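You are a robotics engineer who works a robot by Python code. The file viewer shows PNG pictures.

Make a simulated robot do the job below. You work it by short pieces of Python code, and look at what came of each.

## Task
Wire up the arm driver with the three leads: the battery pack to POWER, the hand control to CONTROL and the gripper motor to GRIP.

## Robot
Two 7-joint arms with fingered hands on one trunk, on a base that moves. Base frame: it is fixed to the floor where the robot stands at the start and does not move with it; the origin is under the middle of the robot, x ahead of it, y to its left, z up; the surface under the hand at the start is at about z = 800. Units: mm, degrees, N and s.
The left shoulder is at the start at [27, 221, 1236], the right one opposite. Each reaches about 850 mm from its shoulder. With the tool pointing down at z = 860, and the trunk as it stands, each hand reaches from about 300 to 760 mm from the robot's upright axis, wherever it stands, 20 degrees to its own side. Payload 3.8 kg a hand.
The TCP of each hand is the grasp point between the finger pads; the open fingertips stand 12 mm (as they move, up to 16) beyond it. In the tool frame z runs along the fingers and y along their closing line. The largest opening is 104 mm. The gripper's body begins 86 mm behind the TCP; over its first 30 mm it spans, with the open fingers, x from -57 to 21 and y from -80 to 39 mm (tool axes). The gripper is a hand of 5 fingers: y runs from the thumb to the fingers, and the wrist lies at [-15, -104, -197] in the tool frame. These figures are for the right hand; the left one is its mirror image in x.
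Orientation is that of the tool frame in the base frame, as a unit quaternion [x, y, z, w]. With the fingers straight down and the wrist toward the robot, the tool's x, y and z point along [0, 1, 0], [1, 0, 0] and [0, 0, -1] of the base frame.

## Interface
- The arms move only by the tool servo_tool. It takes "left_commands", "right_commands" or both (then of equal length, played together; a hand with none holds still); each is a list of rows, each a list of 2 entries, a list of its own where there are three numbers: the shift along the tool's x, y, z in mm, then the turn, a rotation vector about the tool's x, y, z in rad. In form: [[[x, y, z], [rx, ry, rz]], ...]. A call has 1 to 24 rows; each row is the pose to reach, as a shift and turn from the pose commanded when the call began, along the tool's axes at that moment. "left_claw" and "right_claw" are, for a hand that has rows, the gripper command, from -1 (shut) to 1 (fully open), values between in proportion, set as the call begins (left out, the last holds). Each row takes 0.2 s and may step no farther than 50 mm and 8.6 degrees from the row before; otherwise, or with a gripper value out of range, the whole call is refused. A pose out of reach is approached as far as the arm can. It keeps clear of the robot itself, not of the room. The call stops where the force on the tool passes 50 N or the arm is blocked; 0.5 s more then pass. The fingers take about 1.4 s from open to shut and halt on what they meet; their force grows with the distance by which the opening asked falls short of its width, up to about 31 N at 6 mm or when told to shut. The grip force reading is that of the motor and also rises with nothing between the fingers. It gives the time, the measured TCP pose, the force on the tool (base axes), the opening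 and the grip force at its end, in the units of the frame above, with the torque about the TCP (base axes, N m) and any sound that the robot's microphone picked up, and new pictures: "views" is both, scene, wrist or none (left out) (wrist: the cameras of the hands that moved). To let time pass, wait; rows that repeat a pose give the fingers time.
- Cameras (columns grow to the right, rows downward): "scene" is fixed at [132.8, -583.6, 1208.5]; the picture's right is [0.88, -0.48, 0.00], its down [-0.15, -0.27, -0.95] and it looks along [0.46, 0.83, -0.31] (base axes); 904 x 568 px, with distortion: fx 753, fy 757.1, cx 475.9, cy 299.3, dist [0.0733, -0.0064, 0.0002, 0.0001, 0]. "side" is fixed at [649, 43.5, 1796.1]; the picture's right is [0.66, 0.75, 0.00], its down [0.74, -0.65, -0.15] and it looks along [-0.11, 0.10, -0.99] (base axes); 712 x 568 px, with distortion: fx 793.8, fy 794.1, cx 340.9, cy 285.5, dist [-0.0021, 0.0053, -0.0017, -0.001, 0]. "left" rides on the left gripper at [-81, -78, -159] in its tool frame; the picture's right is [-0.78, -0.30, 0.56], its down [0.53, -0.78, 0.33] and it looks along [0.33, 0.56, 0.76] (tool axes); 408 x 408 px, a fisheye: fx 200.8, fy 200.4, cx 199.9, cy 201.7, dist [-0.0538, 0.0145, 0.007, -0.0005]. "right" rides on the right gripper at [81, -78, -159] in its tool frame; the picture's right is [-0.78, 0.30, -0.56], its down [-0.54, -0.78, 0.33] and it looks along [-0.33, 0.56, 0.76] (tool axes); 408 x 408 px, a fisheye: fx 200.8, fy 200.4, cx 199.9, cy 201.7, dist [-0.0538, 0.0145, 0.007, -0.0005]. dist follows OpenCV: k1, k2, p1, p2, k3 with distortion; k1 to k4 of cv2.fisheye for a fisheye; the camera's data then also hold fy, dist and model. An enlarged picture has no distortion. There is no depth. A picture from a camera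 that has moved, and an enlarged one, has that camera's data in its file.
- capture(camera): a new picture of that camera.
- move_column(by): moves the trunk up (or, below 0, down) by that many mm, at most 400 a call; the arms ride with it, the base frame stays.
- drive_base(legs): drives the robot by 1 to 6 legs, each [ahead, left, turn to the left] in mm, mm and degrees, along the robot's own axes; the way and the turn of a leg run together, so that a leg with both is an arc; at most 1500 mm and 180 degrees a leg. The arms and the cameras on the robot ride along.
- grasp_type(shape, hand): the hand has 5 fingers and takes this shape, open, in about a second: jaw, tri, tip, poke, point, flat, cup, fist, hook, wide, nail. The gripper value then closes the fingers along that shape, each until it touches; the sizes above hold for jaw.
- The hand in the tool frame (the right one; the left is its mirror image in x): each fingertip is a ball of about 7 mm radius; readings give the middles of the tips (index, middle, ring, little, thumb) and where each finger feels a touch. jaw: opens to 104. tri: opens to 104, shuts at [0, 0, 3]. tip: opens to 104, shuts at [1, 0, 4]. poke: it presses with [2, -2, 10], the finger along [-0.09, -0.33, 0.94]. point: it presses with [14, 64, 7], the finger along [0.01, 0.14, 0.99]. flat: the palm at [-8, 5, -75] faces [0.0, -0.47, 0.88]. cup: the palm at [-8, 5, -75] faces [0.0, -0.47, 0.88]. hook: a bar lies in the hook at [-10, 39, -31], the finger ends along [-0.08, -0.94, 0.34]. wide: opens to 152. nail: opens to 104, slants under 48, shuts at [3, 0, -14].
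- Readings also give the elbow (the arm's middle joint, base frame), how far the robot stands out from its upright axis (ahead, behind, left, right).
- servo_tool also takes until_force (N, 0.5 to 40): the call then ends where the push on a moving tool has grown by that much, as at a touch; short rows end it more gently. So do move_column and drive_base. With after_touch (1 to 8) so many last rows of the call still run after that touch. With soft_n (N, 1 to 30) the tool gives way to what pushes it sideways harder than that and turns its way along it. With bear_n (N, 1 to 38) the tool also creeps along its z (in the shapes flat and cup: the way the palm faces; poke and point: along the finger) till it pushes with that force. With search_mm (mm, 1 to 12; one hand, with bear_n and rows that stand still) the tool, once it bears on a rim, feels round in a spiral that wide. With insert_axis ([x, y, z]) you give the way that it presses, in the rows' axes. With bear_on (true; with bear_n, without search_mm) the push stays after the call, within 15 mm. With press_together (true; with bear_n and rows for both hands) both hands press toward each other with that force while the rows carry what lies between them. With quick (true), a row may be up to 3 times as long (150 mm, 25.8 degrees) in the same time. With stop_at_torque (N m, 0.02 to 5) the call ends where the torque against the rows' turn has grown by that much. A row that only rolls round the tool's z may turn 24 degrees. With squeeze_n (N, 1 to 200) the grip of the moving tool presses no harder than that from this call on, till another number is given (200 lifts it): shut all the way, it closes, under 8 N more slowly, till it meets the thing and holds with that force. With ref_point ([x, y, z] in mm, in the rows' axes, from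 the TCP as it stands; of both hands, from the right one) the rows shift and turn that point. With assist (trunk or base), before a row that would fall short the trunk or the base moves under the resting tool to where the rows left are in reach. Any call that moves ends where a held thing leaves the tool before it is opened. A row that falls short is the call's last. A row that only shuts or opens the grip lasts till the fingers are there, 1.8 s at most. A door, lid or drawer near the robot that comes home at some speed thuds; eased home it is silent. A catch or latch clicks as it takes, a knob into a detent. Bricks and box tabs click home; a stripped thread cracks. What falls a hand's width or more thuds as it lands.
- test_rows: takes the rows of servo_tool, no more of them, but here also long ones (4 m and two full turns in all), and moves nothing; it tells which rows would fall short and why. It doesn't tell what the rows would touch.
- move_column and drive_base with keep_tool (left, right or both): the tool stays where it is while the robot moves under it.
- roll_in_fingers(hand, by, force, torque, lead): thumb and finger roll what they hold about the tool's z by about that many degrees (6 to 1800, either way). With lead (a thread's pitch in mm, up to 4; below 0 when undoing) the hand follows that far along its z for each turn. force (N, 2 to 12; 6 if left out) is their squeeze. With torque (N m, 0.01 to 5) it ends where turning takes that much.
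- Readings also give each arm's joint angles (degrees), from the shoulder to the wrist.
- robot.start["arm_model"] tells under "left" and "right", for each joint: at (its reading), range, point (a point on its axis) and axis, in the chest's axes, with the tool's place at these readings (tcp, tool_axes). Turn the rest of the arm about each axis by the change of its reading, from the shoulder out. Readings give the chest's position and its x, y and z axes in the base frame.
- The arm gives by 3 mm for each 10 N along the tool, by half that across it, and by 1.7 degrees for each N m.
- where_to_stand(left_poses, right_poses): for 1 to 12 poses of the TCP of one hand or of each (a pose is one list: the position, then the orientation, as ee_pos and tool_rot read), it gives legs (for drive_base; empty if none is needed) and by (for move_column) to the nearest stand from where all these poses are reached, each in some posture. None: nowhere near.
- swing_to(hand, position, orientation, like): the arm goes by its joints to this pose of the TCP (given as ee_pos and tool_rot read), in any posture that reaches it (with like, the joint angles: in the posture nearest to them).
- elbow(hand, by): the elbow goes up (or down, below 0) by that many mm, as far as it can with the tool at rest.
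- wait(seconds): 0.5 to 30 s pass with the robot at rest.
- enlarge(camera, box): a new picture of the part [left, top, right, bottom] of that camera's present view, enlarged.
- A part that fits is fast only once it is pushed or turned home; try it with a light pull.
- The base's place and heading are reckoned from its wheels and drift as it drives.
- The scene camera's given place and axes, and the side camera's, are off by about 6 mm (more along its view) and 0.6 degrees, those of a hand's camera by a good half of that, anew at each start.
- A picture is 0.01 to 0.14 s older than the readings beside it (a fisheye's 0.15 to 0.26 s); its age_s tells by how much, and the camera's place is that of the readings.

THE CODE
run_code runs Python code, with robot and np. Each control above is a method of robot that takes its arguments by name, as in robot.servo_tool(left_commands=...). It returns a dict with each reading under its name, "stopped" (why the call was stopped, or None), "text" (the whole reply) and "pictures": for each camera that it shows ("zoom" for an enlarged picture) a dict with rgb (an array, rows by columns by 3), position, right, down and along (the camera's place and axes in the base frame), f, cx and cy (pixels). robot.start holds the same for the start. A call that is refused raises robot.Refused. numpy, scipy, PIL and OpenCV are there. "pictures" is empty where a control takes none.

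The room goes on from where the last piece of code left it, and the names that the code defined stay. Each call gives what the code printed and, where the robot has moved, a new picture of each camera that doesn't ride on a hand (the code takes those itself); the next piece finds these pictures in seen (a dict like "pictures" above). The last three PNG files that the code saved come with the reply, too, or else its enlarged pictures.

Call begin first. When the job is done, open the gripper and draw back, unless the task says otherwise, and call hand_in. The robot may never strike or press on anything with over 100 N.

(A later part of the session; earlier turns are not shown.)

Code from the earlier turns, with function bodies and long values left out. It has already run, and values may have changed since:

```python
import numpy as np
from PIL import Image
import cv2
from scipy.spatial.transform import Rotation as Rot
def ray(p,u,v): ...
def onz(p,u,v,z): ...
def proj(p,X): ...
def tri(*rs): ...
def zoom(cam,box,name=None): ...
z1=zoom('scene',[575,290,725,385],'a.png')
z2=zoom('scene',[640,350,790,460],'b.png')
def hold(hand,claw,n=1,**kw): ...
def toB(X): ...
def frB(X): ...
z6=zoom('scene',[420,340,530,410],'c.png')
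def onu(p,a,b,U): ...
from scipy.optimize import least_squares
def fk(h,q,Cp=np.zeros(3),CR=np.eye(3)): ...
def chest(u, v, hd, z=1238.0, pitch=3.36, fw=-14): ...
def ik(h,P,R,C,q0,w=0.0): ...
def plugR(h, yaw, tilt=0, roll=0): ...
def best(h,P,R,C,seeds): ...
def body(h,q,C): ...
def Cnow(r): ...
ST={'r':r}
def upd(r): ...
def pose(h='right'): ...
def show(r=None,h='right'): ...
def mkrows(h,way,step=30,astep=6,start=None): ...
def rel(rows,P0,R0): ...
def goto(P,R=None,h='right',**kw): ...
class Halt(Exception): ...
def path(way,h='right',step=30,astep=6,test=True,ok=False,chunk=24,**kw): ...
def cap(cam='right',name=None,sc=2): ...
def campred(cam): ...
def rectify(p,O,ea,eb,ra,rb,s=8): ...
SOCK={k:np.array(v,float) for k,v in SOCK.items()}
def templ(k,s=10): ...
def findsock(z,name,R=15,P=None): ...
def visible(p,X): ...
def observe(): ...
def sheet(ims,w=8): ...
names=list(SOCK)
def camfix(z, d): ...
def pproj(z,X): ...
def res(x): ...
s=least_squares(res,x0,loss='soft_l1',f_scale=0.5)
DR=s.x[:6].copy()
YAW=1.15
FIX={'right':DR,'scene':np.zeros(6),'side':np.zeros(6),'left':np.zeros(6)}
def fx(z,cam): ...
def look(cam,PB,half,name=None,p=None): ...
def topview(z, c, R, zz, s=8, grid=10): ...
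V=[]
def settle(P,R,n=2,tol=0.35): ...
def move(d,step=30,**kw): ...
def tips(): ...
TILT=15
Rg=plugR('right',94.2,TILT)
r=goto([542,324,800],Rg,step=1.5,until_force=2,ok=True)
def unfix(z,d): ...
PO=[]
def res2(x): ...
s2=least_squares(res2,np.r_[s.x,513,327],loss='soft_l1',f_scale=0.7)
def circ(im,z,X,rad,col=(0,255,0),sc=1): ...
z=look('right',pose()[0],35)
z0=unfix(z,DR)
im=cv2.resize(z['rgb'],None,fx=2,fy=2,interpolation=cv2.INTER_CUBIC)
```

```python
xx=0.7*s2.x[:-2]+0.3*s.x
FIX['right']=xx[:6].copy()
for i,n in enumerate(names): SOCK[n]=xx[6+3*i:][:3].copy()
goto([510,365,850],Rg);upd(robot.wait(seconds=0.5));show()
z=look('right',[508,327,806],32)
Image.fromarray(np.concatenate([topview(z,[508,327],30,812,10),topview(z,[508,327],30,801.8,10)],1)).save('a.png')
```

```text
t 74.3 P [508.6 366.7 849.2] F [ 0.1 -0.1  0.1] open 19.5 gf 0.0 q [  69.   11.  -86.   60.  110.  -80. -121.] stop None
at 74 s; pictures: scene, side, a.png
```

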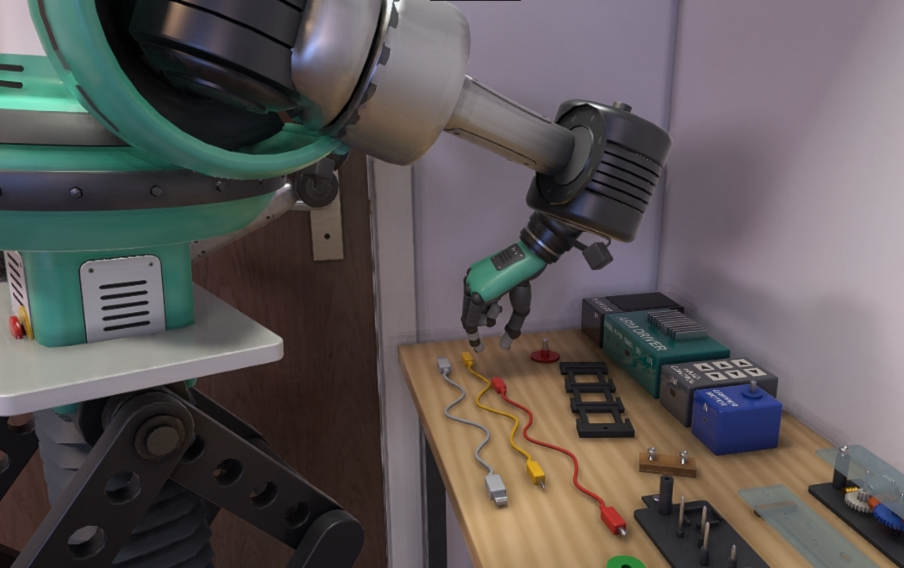

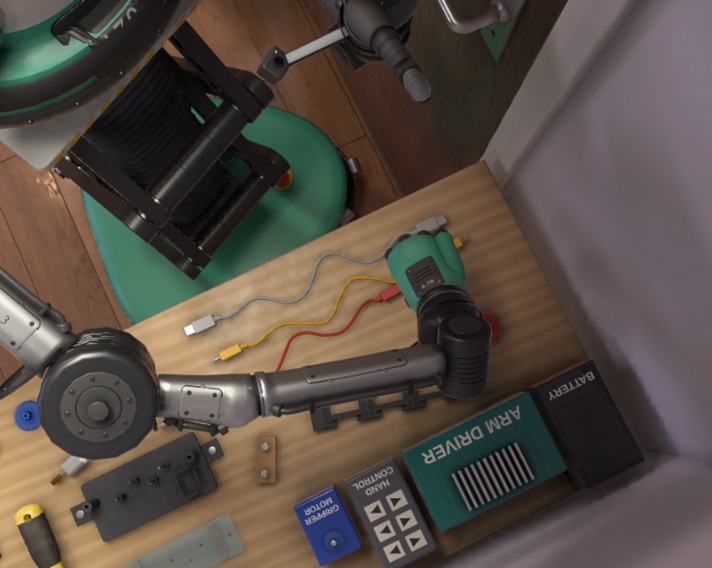

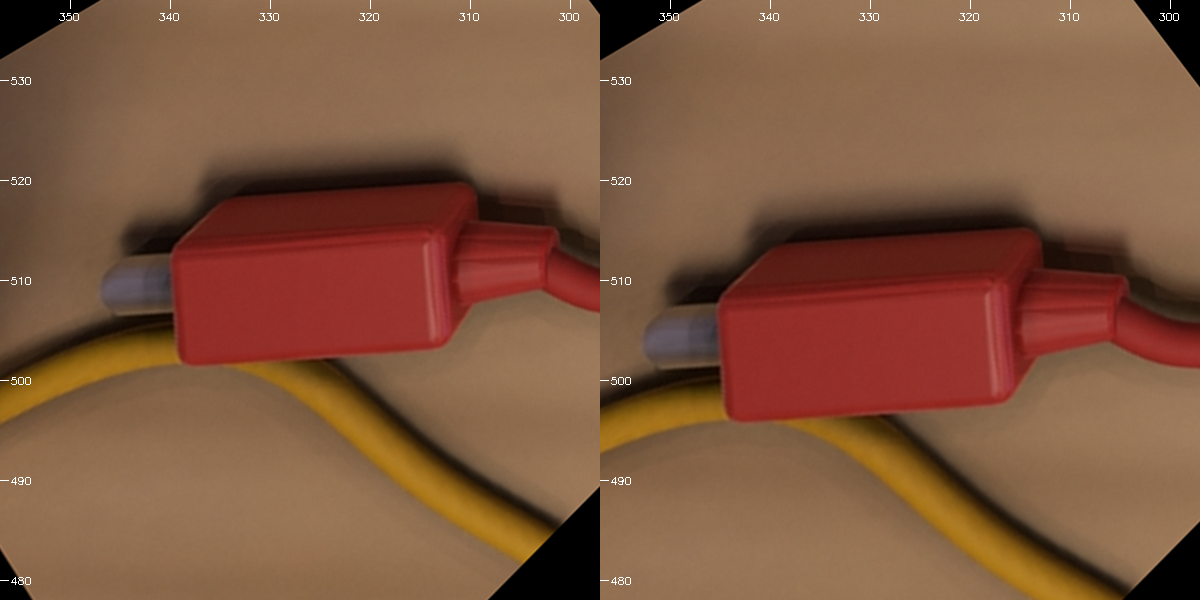

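```python
Rg=plugR('right',94,TILT)
goto([509,306,835],Rg);settle([509,306,835],Rg);show()
r=goto([509,306,813],Rg,step=3,until_force=3,ok=True);show();print(tips())
z=look('scene',[505,320,812],40,'a.png')
z=look('right',[505,315,808],35,'b.png')
```

```text
t 76.3 P [507.7 307.8 835.4] F [0.7 0.2 0.2] open 19.5 gf 0.0 q [  68.   23.  -87.   74.  109.  -77. -120.] stop None
t 78.4 P [509.9 305.2 813.3] F [-0.5  0.1  0.1] open 19.5 gf 0.1 q [  66.   22.  -89.   71.  110.  -76. -123.] stop None
[[492.9  304.69 808.64]
 [528.16 306.55 810.21]]
at 78 s; pictures: scene, side, a.png, b.png
```

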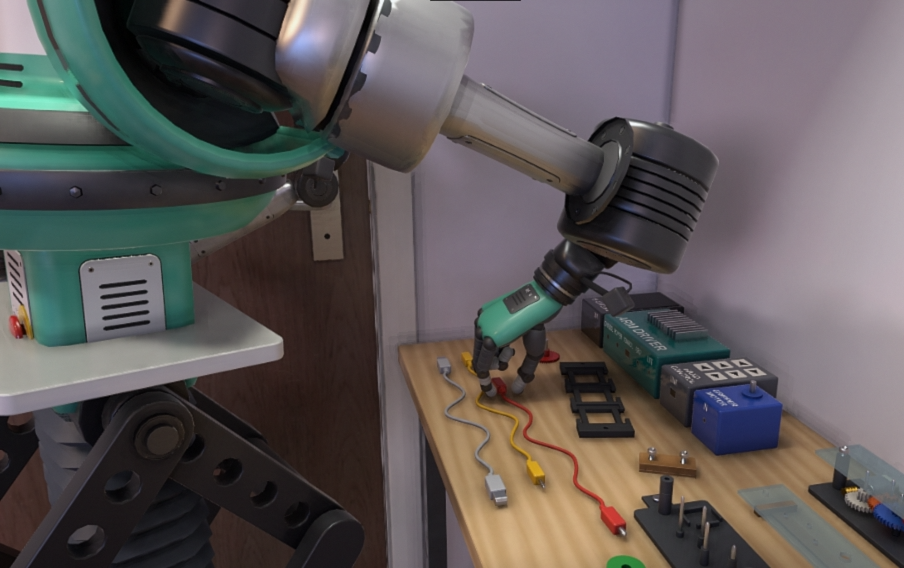

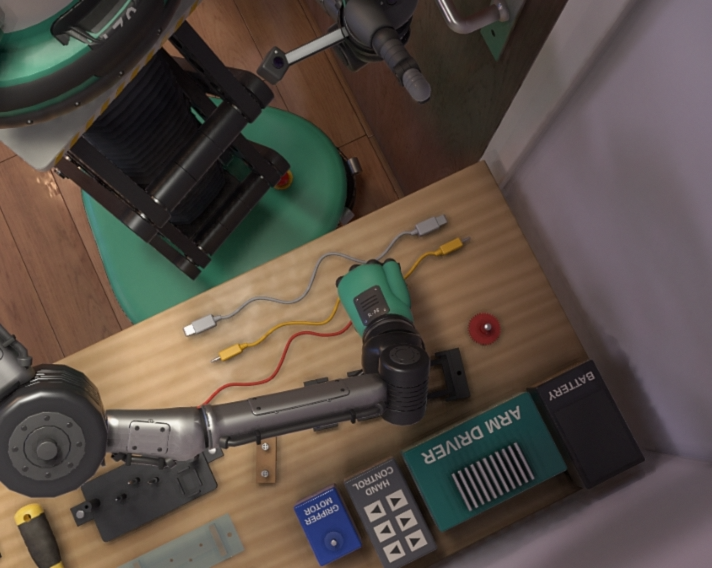

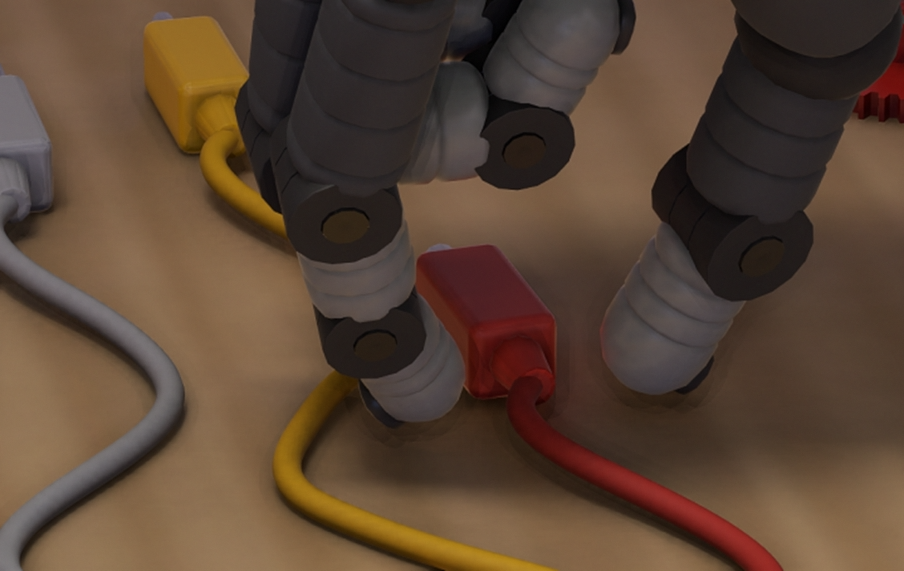

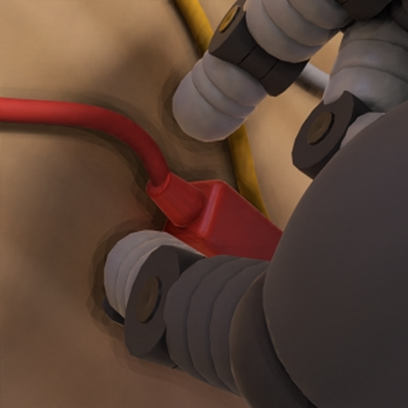

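```python
r=goto([508,321.5,812.6],Rg,step=3,until_force=5,ok=True);show();print(tips())
z=look('scene',[505,320,812],40,'a.png')
z=look('right',[505,322,808],35,'b.png')
```

```text
t 79.9 P [506.3 320.8 813. ] F [-0.7 -0.8  0.4] open 19.5 gf 0.1 q [  66.   18.  -88.   67.  109.  -77. -123.] stop None
[[489.28 320.29 808.36]
 [524.54 322.15 809.89]]
at 80 s; pictures: scene, side, a.png, b.png
```

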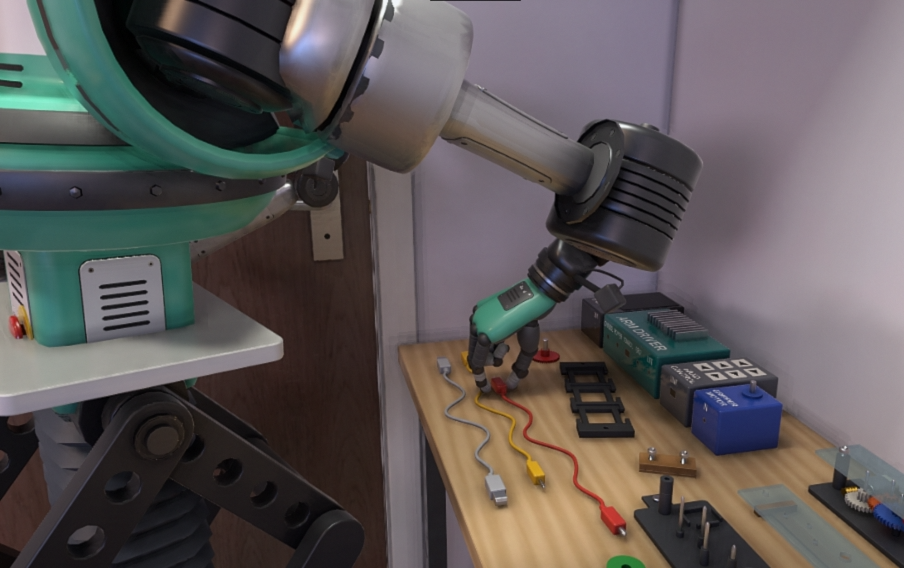

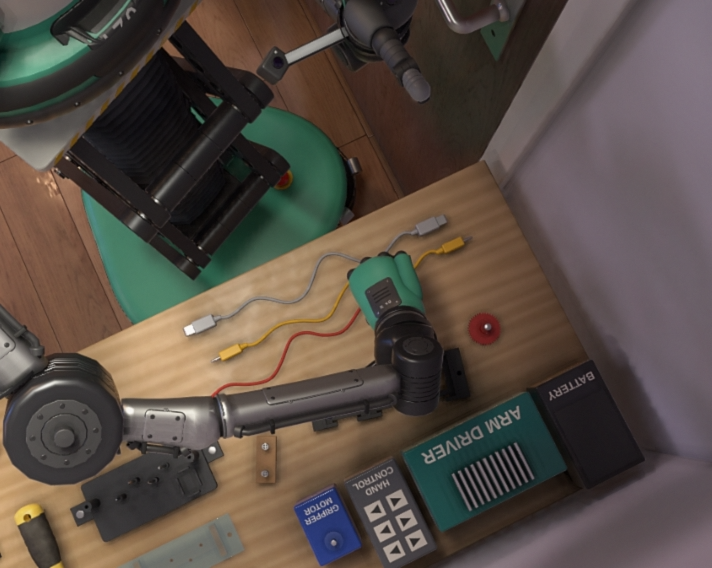

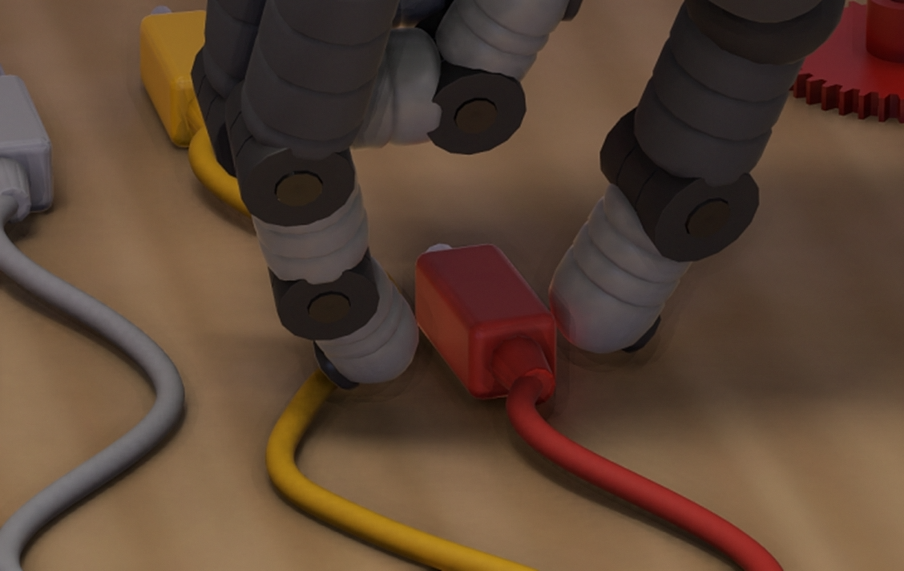

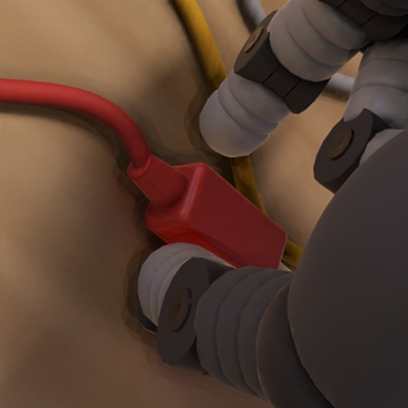

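```python
move([1.2,1.2,-0.8]);show()
r=upd(hold('right',-1,3,squeeze_n=10));show();print(r['right_fingertips'],r.get('right_touch'))
z=look('scene',[505,320,812],40,'a.png')
move([0,0,10],step=3);show();print(ST['r']['right_fingertips'],ST['r'].get('right_touch'))
z=look('scene',[505,320,820],40,'b.png')
z=look('right',[505,322,818],35,'c.png')
```

```text
t 80.6 P [508.4 322.3 812.9] F [0.3 0.4 3.9] open 19.7 gf 0.1 q [  66.   18.  -88.   66.  109.  -77. -123.] stop None
t 81.7 P [507.8 322.7 813. ] F [-1.2 -0.4  4.2] open 9.1 gf 10.0 q [  66.   18.  -88.   66.  110.  -77. -123.] stop None
[[0.8, 10.2, 3.8], [-9.2, -4.6, -48.5], [-24.7, -6.7, -58.0], [-36.3, -8.0, -62.9], [-0.1, -12.0, 3.3]] [[1.8, 7.7, 5.6], None, None, None, [-0.5, -7.6, 2.6]]
t 82.9 P [509.9 322.8 820.7] F [0.3 0.2 0.3] open 7.9 gf 4.4 q [  67.   19.  -88.   68.  110.  -77. -122.] stop None
[[1.9, 10.5, 3.0], [-8.1, -2.8, -56.8], [-24.3, -4.8, -64.8], [-37.1, -6.9, -68.8], [-0.6, -12.8, 3.4]] [[1.4, 6.3, 3.9], None, None, None, [0.6, -6.4, 3.0]]
at 83 s; pictures: scene, side, a.png, b.png, c.png
```

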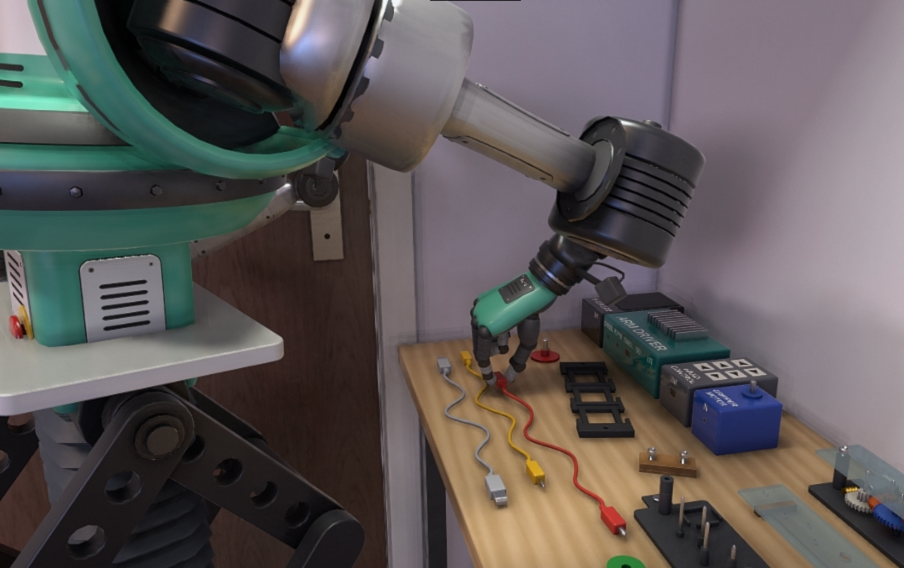

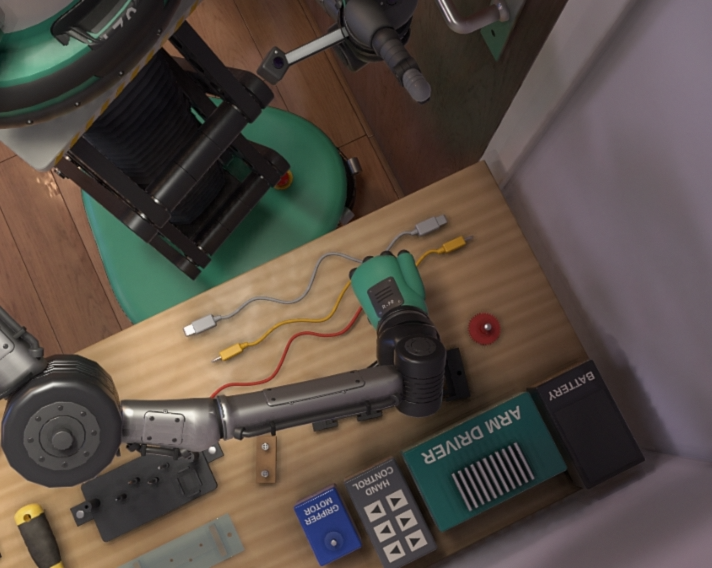

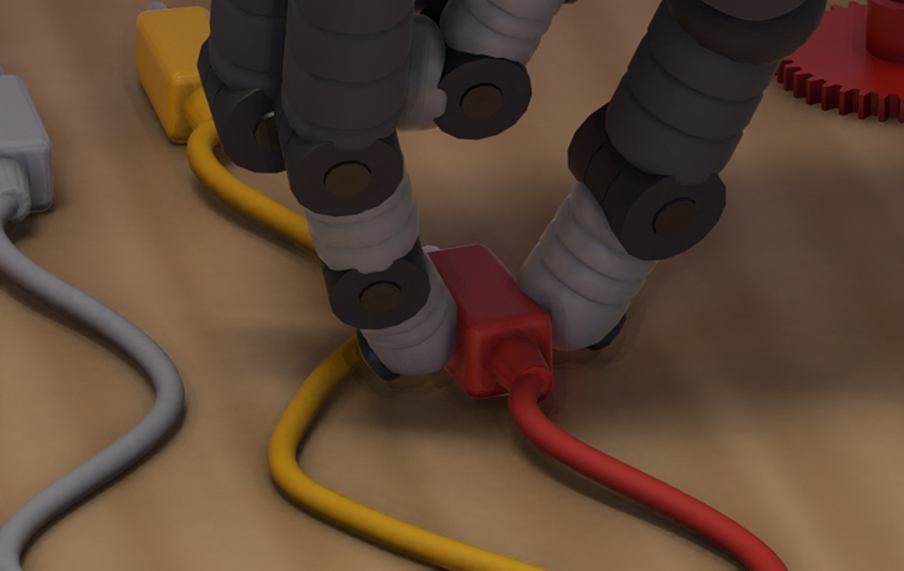

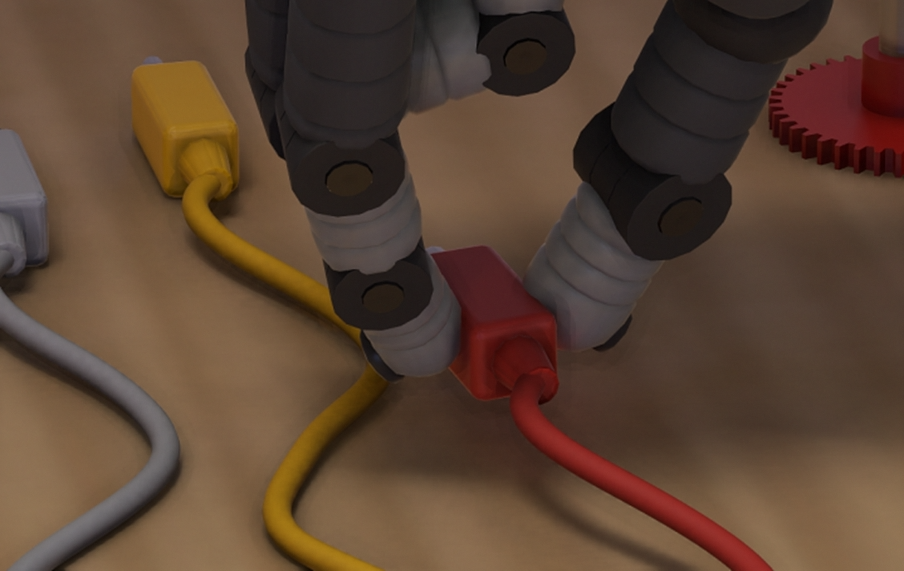

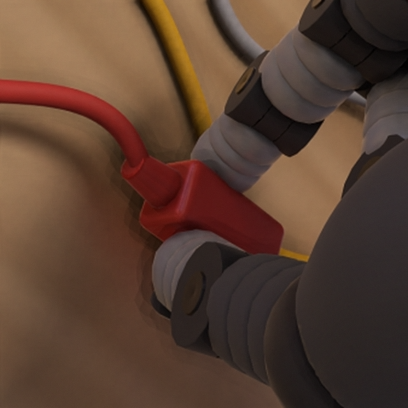

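```python
r=upd(hold('right',-1,5,squeeze_n=22));show();print(r['right_fingertips'],r.get('right_touch'))
z=look('scene',pose()[0],40,'a.png')
goto([510,335,870],Rg,step=10);show();print(ST['r']['right_fingertips'],ST['r'].get('right_touch'))
z=look('scene',pose()[0],40,'b.png')
```

```text
t 83.9 P [509.9 322.8 820.6] F [-0.2  0.2 -0.2] open 8.3 gf 10.1 q [  67.   19.  -88.   68.  110.  -77. -122.] stop None
[[2.8, 10.0, 4.6], [-8.2, -2.3, -57.8], [-25.4, -3.8, -66.5], [-37.4, -5.8, -69.6], [0.1, -12.1, 1.7]] [[1.9, 6.2, 3.6], None, None, None, [0.8, -7.3, 3.3]]
t 85.5 P [508.5 334.1 869.7] F [ 0.   0.3 -0.2] open 6.4 gf 10.2 q [  71.   19.  -87.   72.  112.  -80. -117.] stop None
[[1.6, 10.9, 4.4], [-8.2, -2.3, -57.8], [-25.4, -3.8, -66.5], [-37.4, -5.8, -69.6], [2.3, -11.9, 2.6]] [[1.0, 5.4, 4.4], None, None, None, [0.9, -6.4, 2.9]]
at 86 s; pictures: scene, side, a.png, b.png
```

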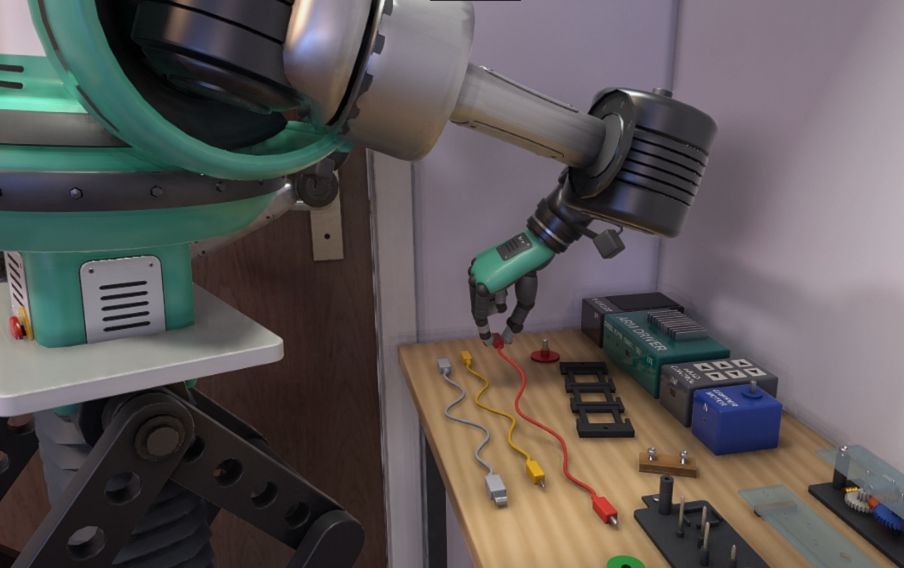

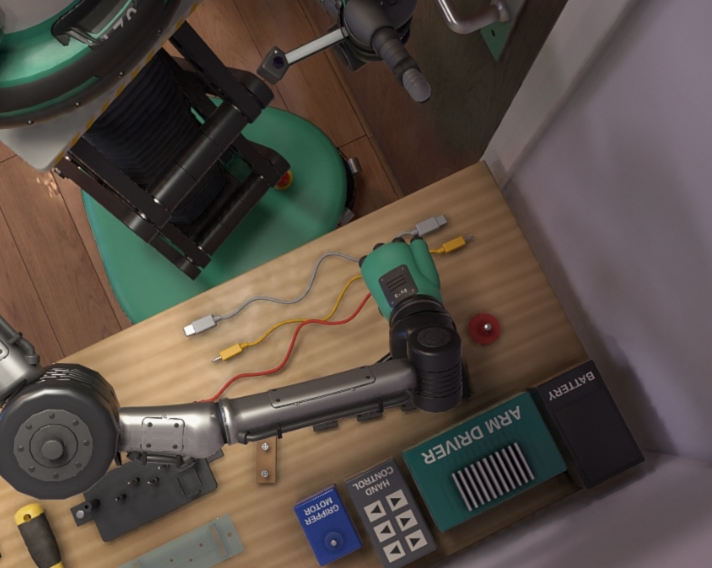

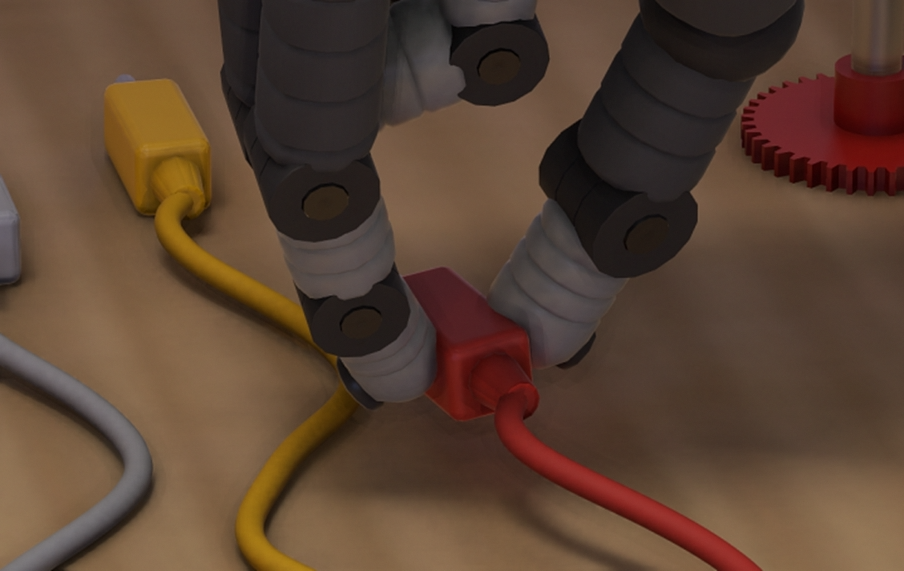

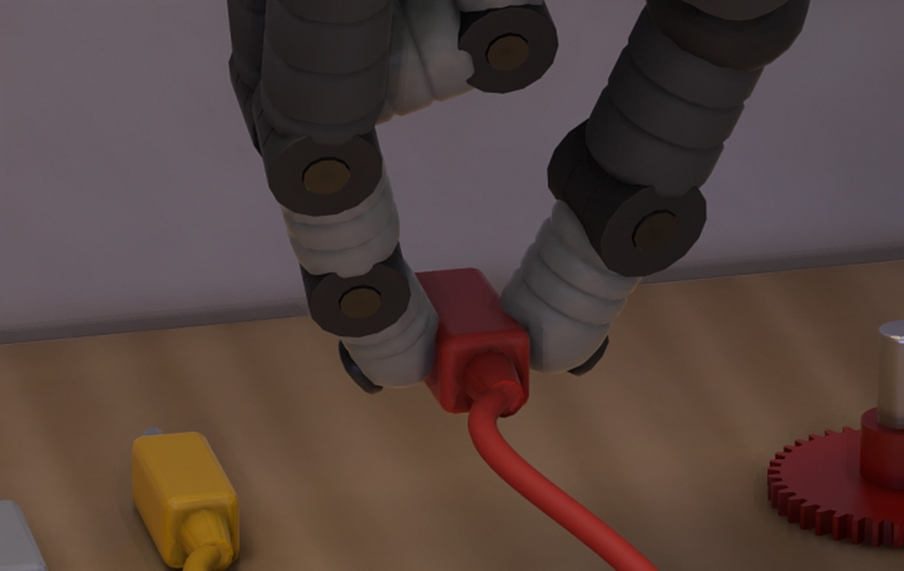

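```python
goto([520,430,890],plugR('right',70,TILT),step=15,astep=4);show()
```

```text
t 87.4 P [519.5 430.3 891.3] F [ 0.1  0.4 -0.6] open 6.6 gf 10.1 q [ 73.   8. -85.  61. 109. -66. -97.] stop None
at 87 s; pictures: scene, side
```

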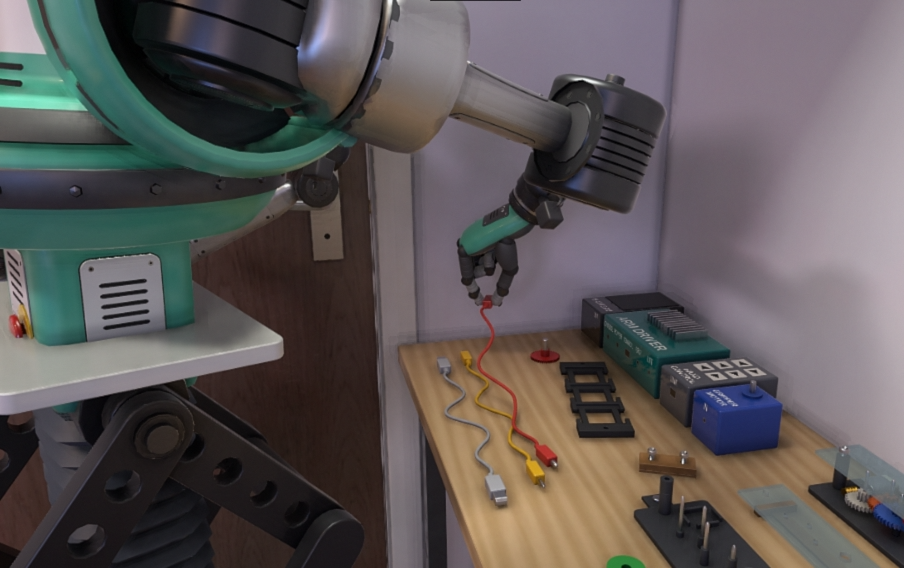

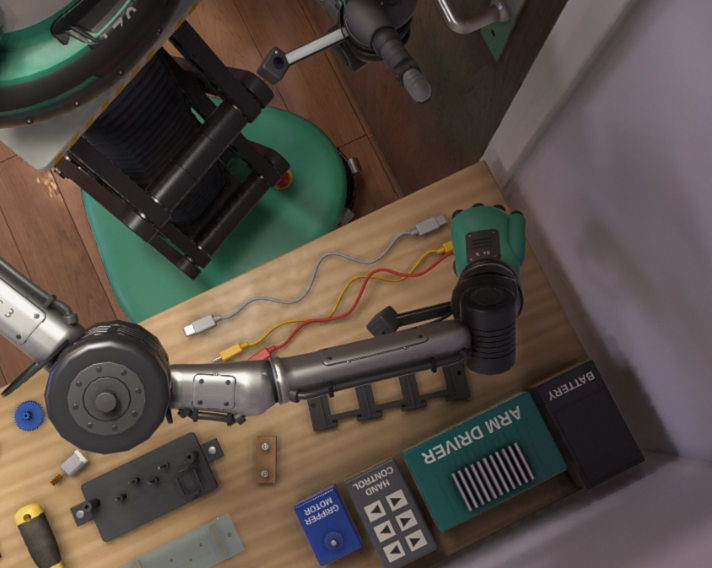

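```python
goto([610,442,890],plugR('right',25,TILT),step=15,astep=4);show();print(toB(ST['r']['right_elbow']))
goto([645,445,865],plugR('right',YAW,TILT),step=10,astep=4);show();print(toB(ST['r']['right_elbow']))
upd(robot.wait(seconds=0.5))
z=look('scene',pose()[0]+[10,0,-15],50,'b.png')
p=cap('right','a.png')
z=look('right',pose()[0],35,'c.png',p)
```

```text
t 90.1 P [610.6 441.4 889.8] F [-0.3 -0.4  0.8] open 6.6 gf 9.7 q [ 77.  14. -91.  66.  94. -42. -50.] stop None
[ 532.12   22.02 1153.6 ]
t 91.8 P [645.1 445.3 864.6] F [ 0.7 -0.4 -0.4] open 6.6 gf 10.0 q [  79.   11. -100.   63.   75.  -34.  -11.] stop None
[ 526.24   37.92 1160.6 ]
at 92 s; pictures: scene, side, b.png, a.png, c.png
```

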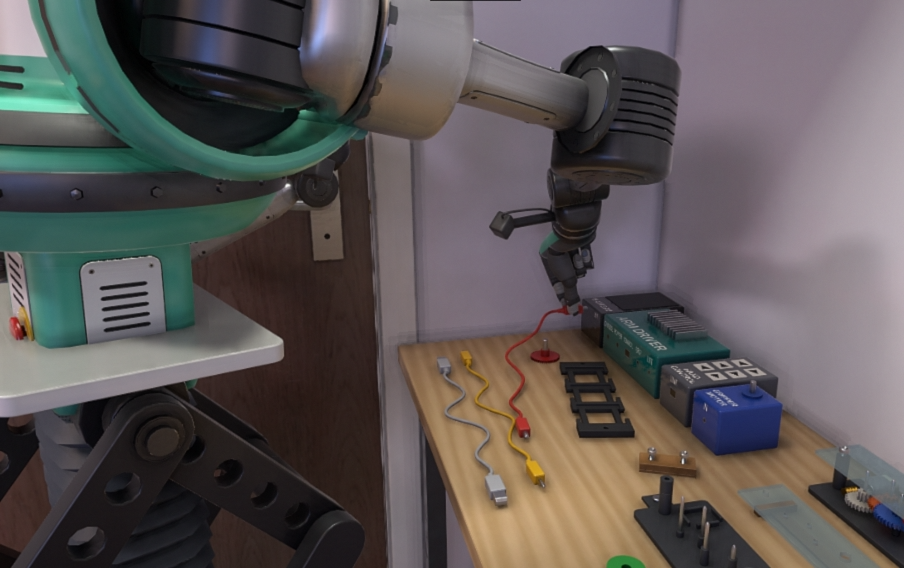

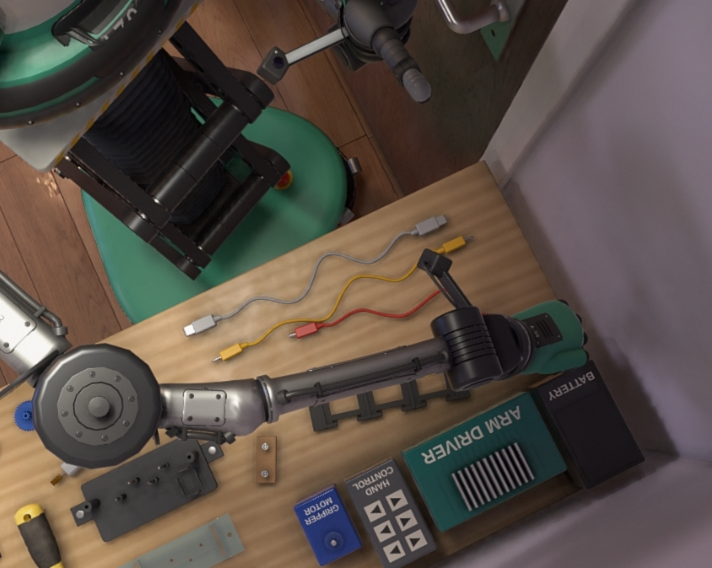

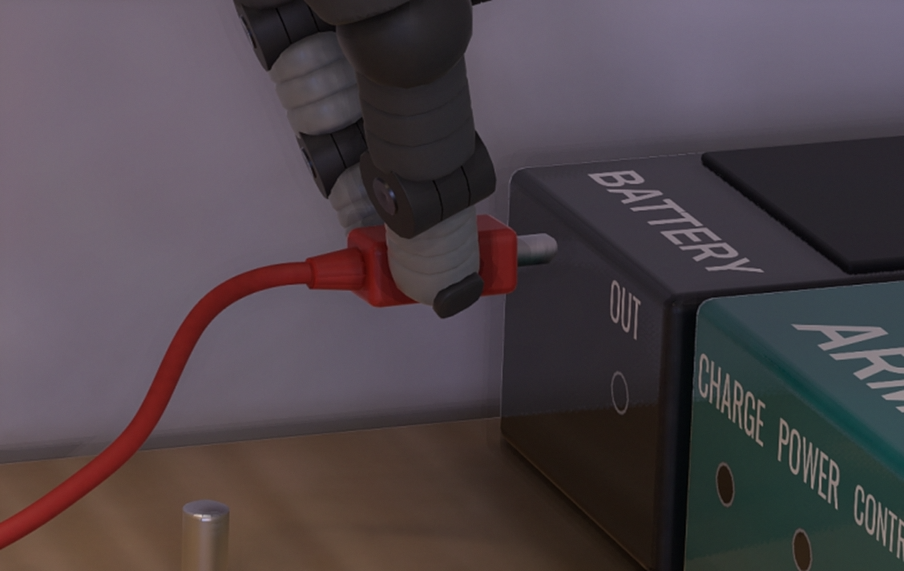

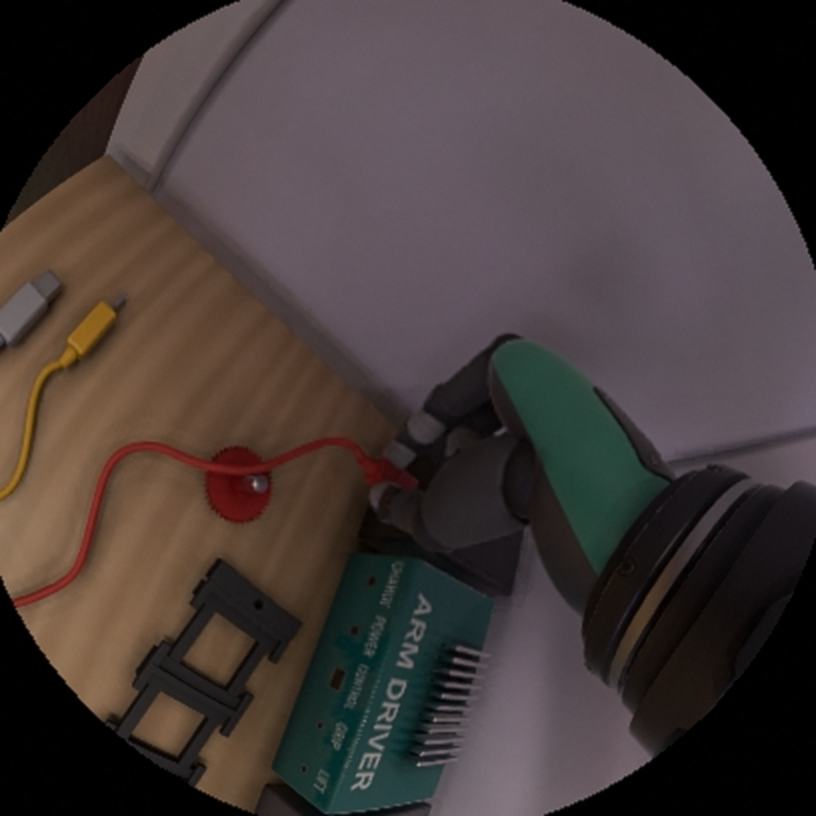

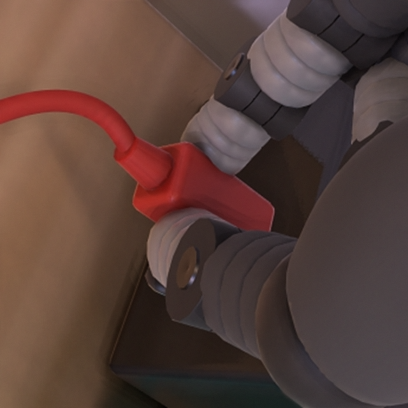

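```python
SO=[]
approx={'OUT':(z1,(125,213)),'CHARGE':(z1,(202,280)),'POWER':(z1,(258,328)),'CONTROL':(z1,(317,380)),'GRIP':(z1,(380,434)),'LIFT':(z1,(446,491)),'LINK':(z2,(237,223)),'IN':(z2,(398,363))}
for n,(zz,a) in approx.items():
    Y,uv,sc,im=findsock(zz,n,P=onu(zz,*a,SOCK[n][0]));print(n,uv,round(sc,2));SO.append((zz,SOCK[n],uv,1))
SO.append((z6,np.array([513,327.3,812]),np.array([677,335.]),0.5))
def res3(d):
    out=[]
    for zz,X,uv,w in SO:
        e,dd=pproj(camfix(zz,d),frB(X));out+=list((e-uv)*dd/zz['f']*w)
    return np.r_[out,d[:3]/10*0.3,d[3:]/0.015*0.3]
s3=least_squares(res3,np.zeros(6));print(s3.x[:3],np.degrees(s3.x[3:]),s3.fun);FIX['scene']=s3.x
PLUG={'red':dict(L=28,W=12,H=12,pl=9.5,pw=5.5),'yel':dict(L=28,W=11,H=11,pl=14,pw=3.5),'gry':dict(L=28,W=16,H=12,pl=12,pw=12,ph=8)}
def wire(k):
    m=PLUG[k];L,W,H=m['L']/2,m['W']/2,m['H']/2;E=[]
    def box(x0,x1,W,H):
        c=[(W,H),(-W,H),(-W,-H),(W,-H)]
        for i in range(4):
            a,b=c[i],c[(i+1)%4]
            E.extend([[(x0,*a),(x1,*a)],[(x0,*a),(x0,*b)],[(x1,*a),(x1,*b)]])
    box(-L,L,W,H)
    if 'ph' in m: box(L,L+m['pl'],m['pw']/2,m['ph']/2)
    else:
        t=np.linspace(0,2*np.pi,13);r_=m['pw']/2
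        for x in (L,L+m['pl']):
            for i in range(12): E.append([(x,r_*np.cos(t[i]),r_*np.sin(t[i])),(x,r_*np.cos(t[i+1]),r_*np.sin(t[i+1]))])
    E.append([(-L-9,0,0),(L+m['pl'],0,0)])
    return np.array(E,float)
def plugpose(g,tool=None):
    # g: centre (3) and roll,pitch,yaw (deg) in the nominal plug frame riding with the tool
    P,R=tool or pose();N=R@plugR('right',0,TILT).T
    return P+N@g[:3],N@Rot.from_euler('xyz',g[3:6],degrees=True).as_matrix()
def overlay(z,k,g,sc=2,crop=None,draw=True):
    im=cv2.resize(z['rgb'],None,fx=sc,fy=sc,interpolation=cv2.INTER_CUBIC)
    im=(255*(im/255.)**0.7).astype(np.uint8)
    C,M=plugpose(g,z['tool'])
    if draw:
        for a,b in wire(k):
            p=[tuple(int(round(16*t)) for t in (pproj(z,frB(C+M@q))[0]+0.5)*sc-0.5) for q in (a,b)]
            cv2.line(im,*p,(0,255,255),1,cv2.LINE_AA,4)
    return im
g=np.array([3.0,-0.8,-6,0,0,0.])
zs=look('scene',plugpose(g)[0],22);zr=look('right',plugpose(g)[0],24)
Image.fromarray(overlay(zs,'red',g,1)).save('a.png');Image.fromarray(overlay(zr,'red',g,2)).save('b.png');print(zs['f'],zr['f'])
```

```text
OUT [124.98 212.22] 0.7
CHARGE [201.62 279.69] 0.77
POWER [257.59 328.08] 0.74
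CONTROL [316.82 379.4 ] 0.84
GRIP [379.53 434.5 ] 0.74
LIFT [445.93 491.88] 0.79
LINK [236.62 222.61] 0.8
IN [397.83 362.77] 0.76
[  6.42  -1.23 -12.99] [ 0.21 -0.56  0.51] [ 0.13  0.25 -0.03 -0.09 -0.15  0.09 -0.04 -0.05 -0.12 -0.34  0.05 -0.05  0.1   0.02  0.06  0.21  0.03 -0.09  0.19 -0.04 -0.39  0.07 -0.19  0.18]
11674.7 1522.0
at 92 s; pictures: a.png, b.png
```

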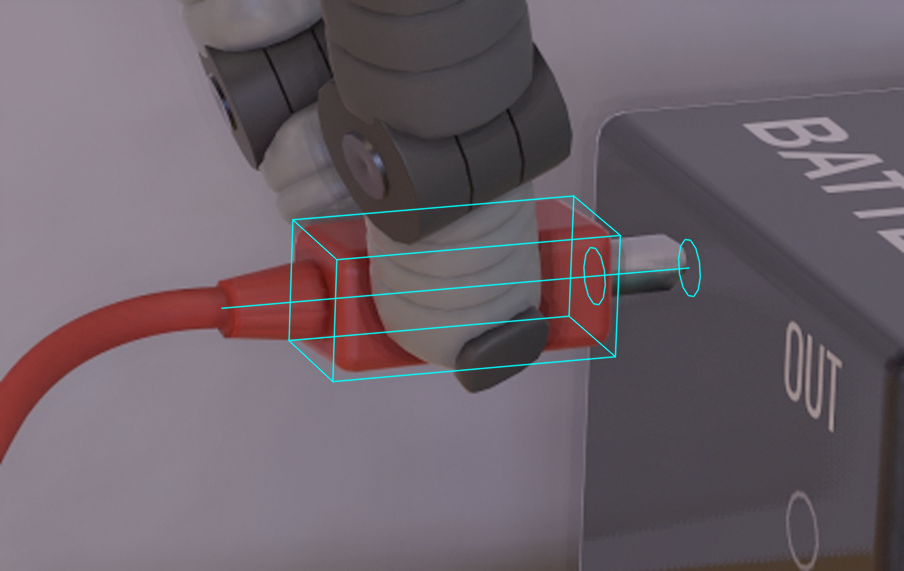

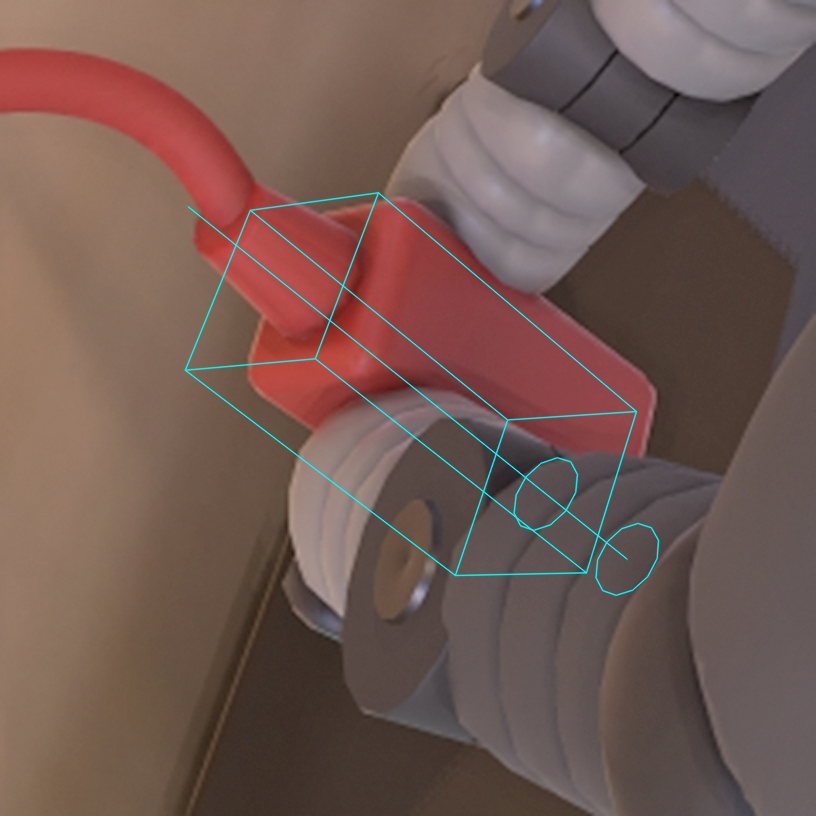

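```python
def sdf(k,X,part):
    m=PLUG[k];L=m['L']/2;rr=m.get('r',1.5)
    if part=='b':
        q=np.abs(X)-(np.array([m['L'],m['W'],m['H']])/2-rr)
        return np.linalg.norm(np.maximum(q,0),axis=-1)+np.minimum(q.max(-1),0)-rr
    if part=='p':
        if 'ph' in m:
            q=np.abs(X-[L,0,0])-np.array([m['pl'],m['pw']/2,m['ph']/2]);return q.max(-1)
        rho=np.hypot(X[...,1],X[...,2]);a=rho-m['pw']/2;b=X[...,0]-L-m['pl']
        return np.maximum(np.maximum(a,b),L-3-X[...,0])
    if part=='c':
        rho=np.hypot(X[...,1],X[...,2]);t=(-L-X[...,0])
        return np.maximum(np.maximum(rho-(m.get('c0',3.8)-m.get('cs',0.125)*t),t-m.get('cl',9)),-t-1)
def rays(z,uv):
    uv=np.atleast_2d(np.array(uv,float))
    d=((uv[:,:1]-z['cx'])/z['f'])*z['right']+((uv[:,1:]-z['cy'])/z['f'])*z['down']+z['along']
    return toB(z['position']),toB(d/np.linalg.norm(d,axis=1,keepdims=True))
TS=np.linspace(-30,30,241)
def raymin(k,g,z,uv,parts):
    C,M=plugpose(g,z['tool']);o,d=rays(z,uv);t0=d@(C-o)
    X=(o+d[:,None]*(t0[:,None]+TS)[...,None]-C)@M
    return np.min([sdf(k,X,p).min(1) for p in parts],0)
def contour(z,k):
    f=cv2.GaussianBlur(z['rgb'].astype(np.float32),(0,0),0.8)+1;R,G,B=f[...,0],f[...,1],f[...,2]
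    v={'red':(R-G)/(R+G)-0.27,'yel':(G-B)/(G+B)-0.36}[k]
    up=cv2.resize(v,None,fx=3,fy=3,interpolation=cv2.INTER_CUBIC)
    cs,_=cv2.findContours((up>0).astype(np.uint8),cv2.RETR_LIST,cv2.CHAIN_APPROX_NONE)
    P=np.concatenate([c[:,0] for c in cs if len(c)>150]).astype(float)[::12]
    return (P+0.5)/3-0.5
def fitplug(k,g,views,manual=(),gates=(3,1.5,0.8,0.5),prior=None):
    g0=g.copy()
    for gate in gates:
        sel=[]
        for z in views:
            uv=contour(z,k);e=raymin(k,g,z,uv,'bc');sel.append((z,uv[abs(e)<gate],'bc',1))
        sel+=list(manual)
        f=lambda x:np.r_[np.concatenate([raymin(k,x,z,uv,p)*w for z,uv,p,w in sel]),(x-g0)*np.array([.03,.03,.03,.03,.03,.03])]
        s=least_squares(f,g,loss='cauchy',f_scale=gate/4,diff_step=None,x_scale=[1,1,1,4,4,4],max_nfev=25);g=s.x
    print('fit',g,'n',[len(a[1]) for a in sel],'rms',np.sqrt(np.mean(s.fun[:-6]**2)).round(2))
    return g,sel
def showfit(k,g,sel,zl):
    ims=[]
    for z in zl:
        sc=1 if z['rgb'].shape[0]>500 else 571/408
        im=overlay(z,k,g,sc)
        for y,uv,p,w in sel:
            if y is z:
                for a in np.atleast_2d(uv): cv2.circle(im,tuple(int(t) for t in (np.array(a)+0.5)*sc),1,(0,255,0),-1)
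        ims.append(im[:571])
    return np.concatenate(ims,1)
g,sel=fitplug('red',np.array([4.0,1.5,-5.5,0,0,0.]),[zs,zr],manual=[(zs,[(630,237),(655,235),(630,293),(660,290)],'p',2)])
Image.fromarray(showfit('red',g,sel,[zs,zr])).save('a.png')
print(ST['r']['right_fingertips'],ST['r'].get('right_touch'))
```

```text
fit [ 3.9   1.97 -6.78 -4.93  0.28  3.43] n [165, 57, 4] rms 0.19
[[1.1, 10.9, 5.0], [-8.2, -2.3, -57.8], [-25.4, -3.8, -66.5], [-37.4, -5.8, -69.6], [0.3, -12.2, 2.4]] [[0.8, 5.5, 3.9], None, None, None, [-0.1, -6.0, 3.1]]
at 92 s; pictures: a.png
```

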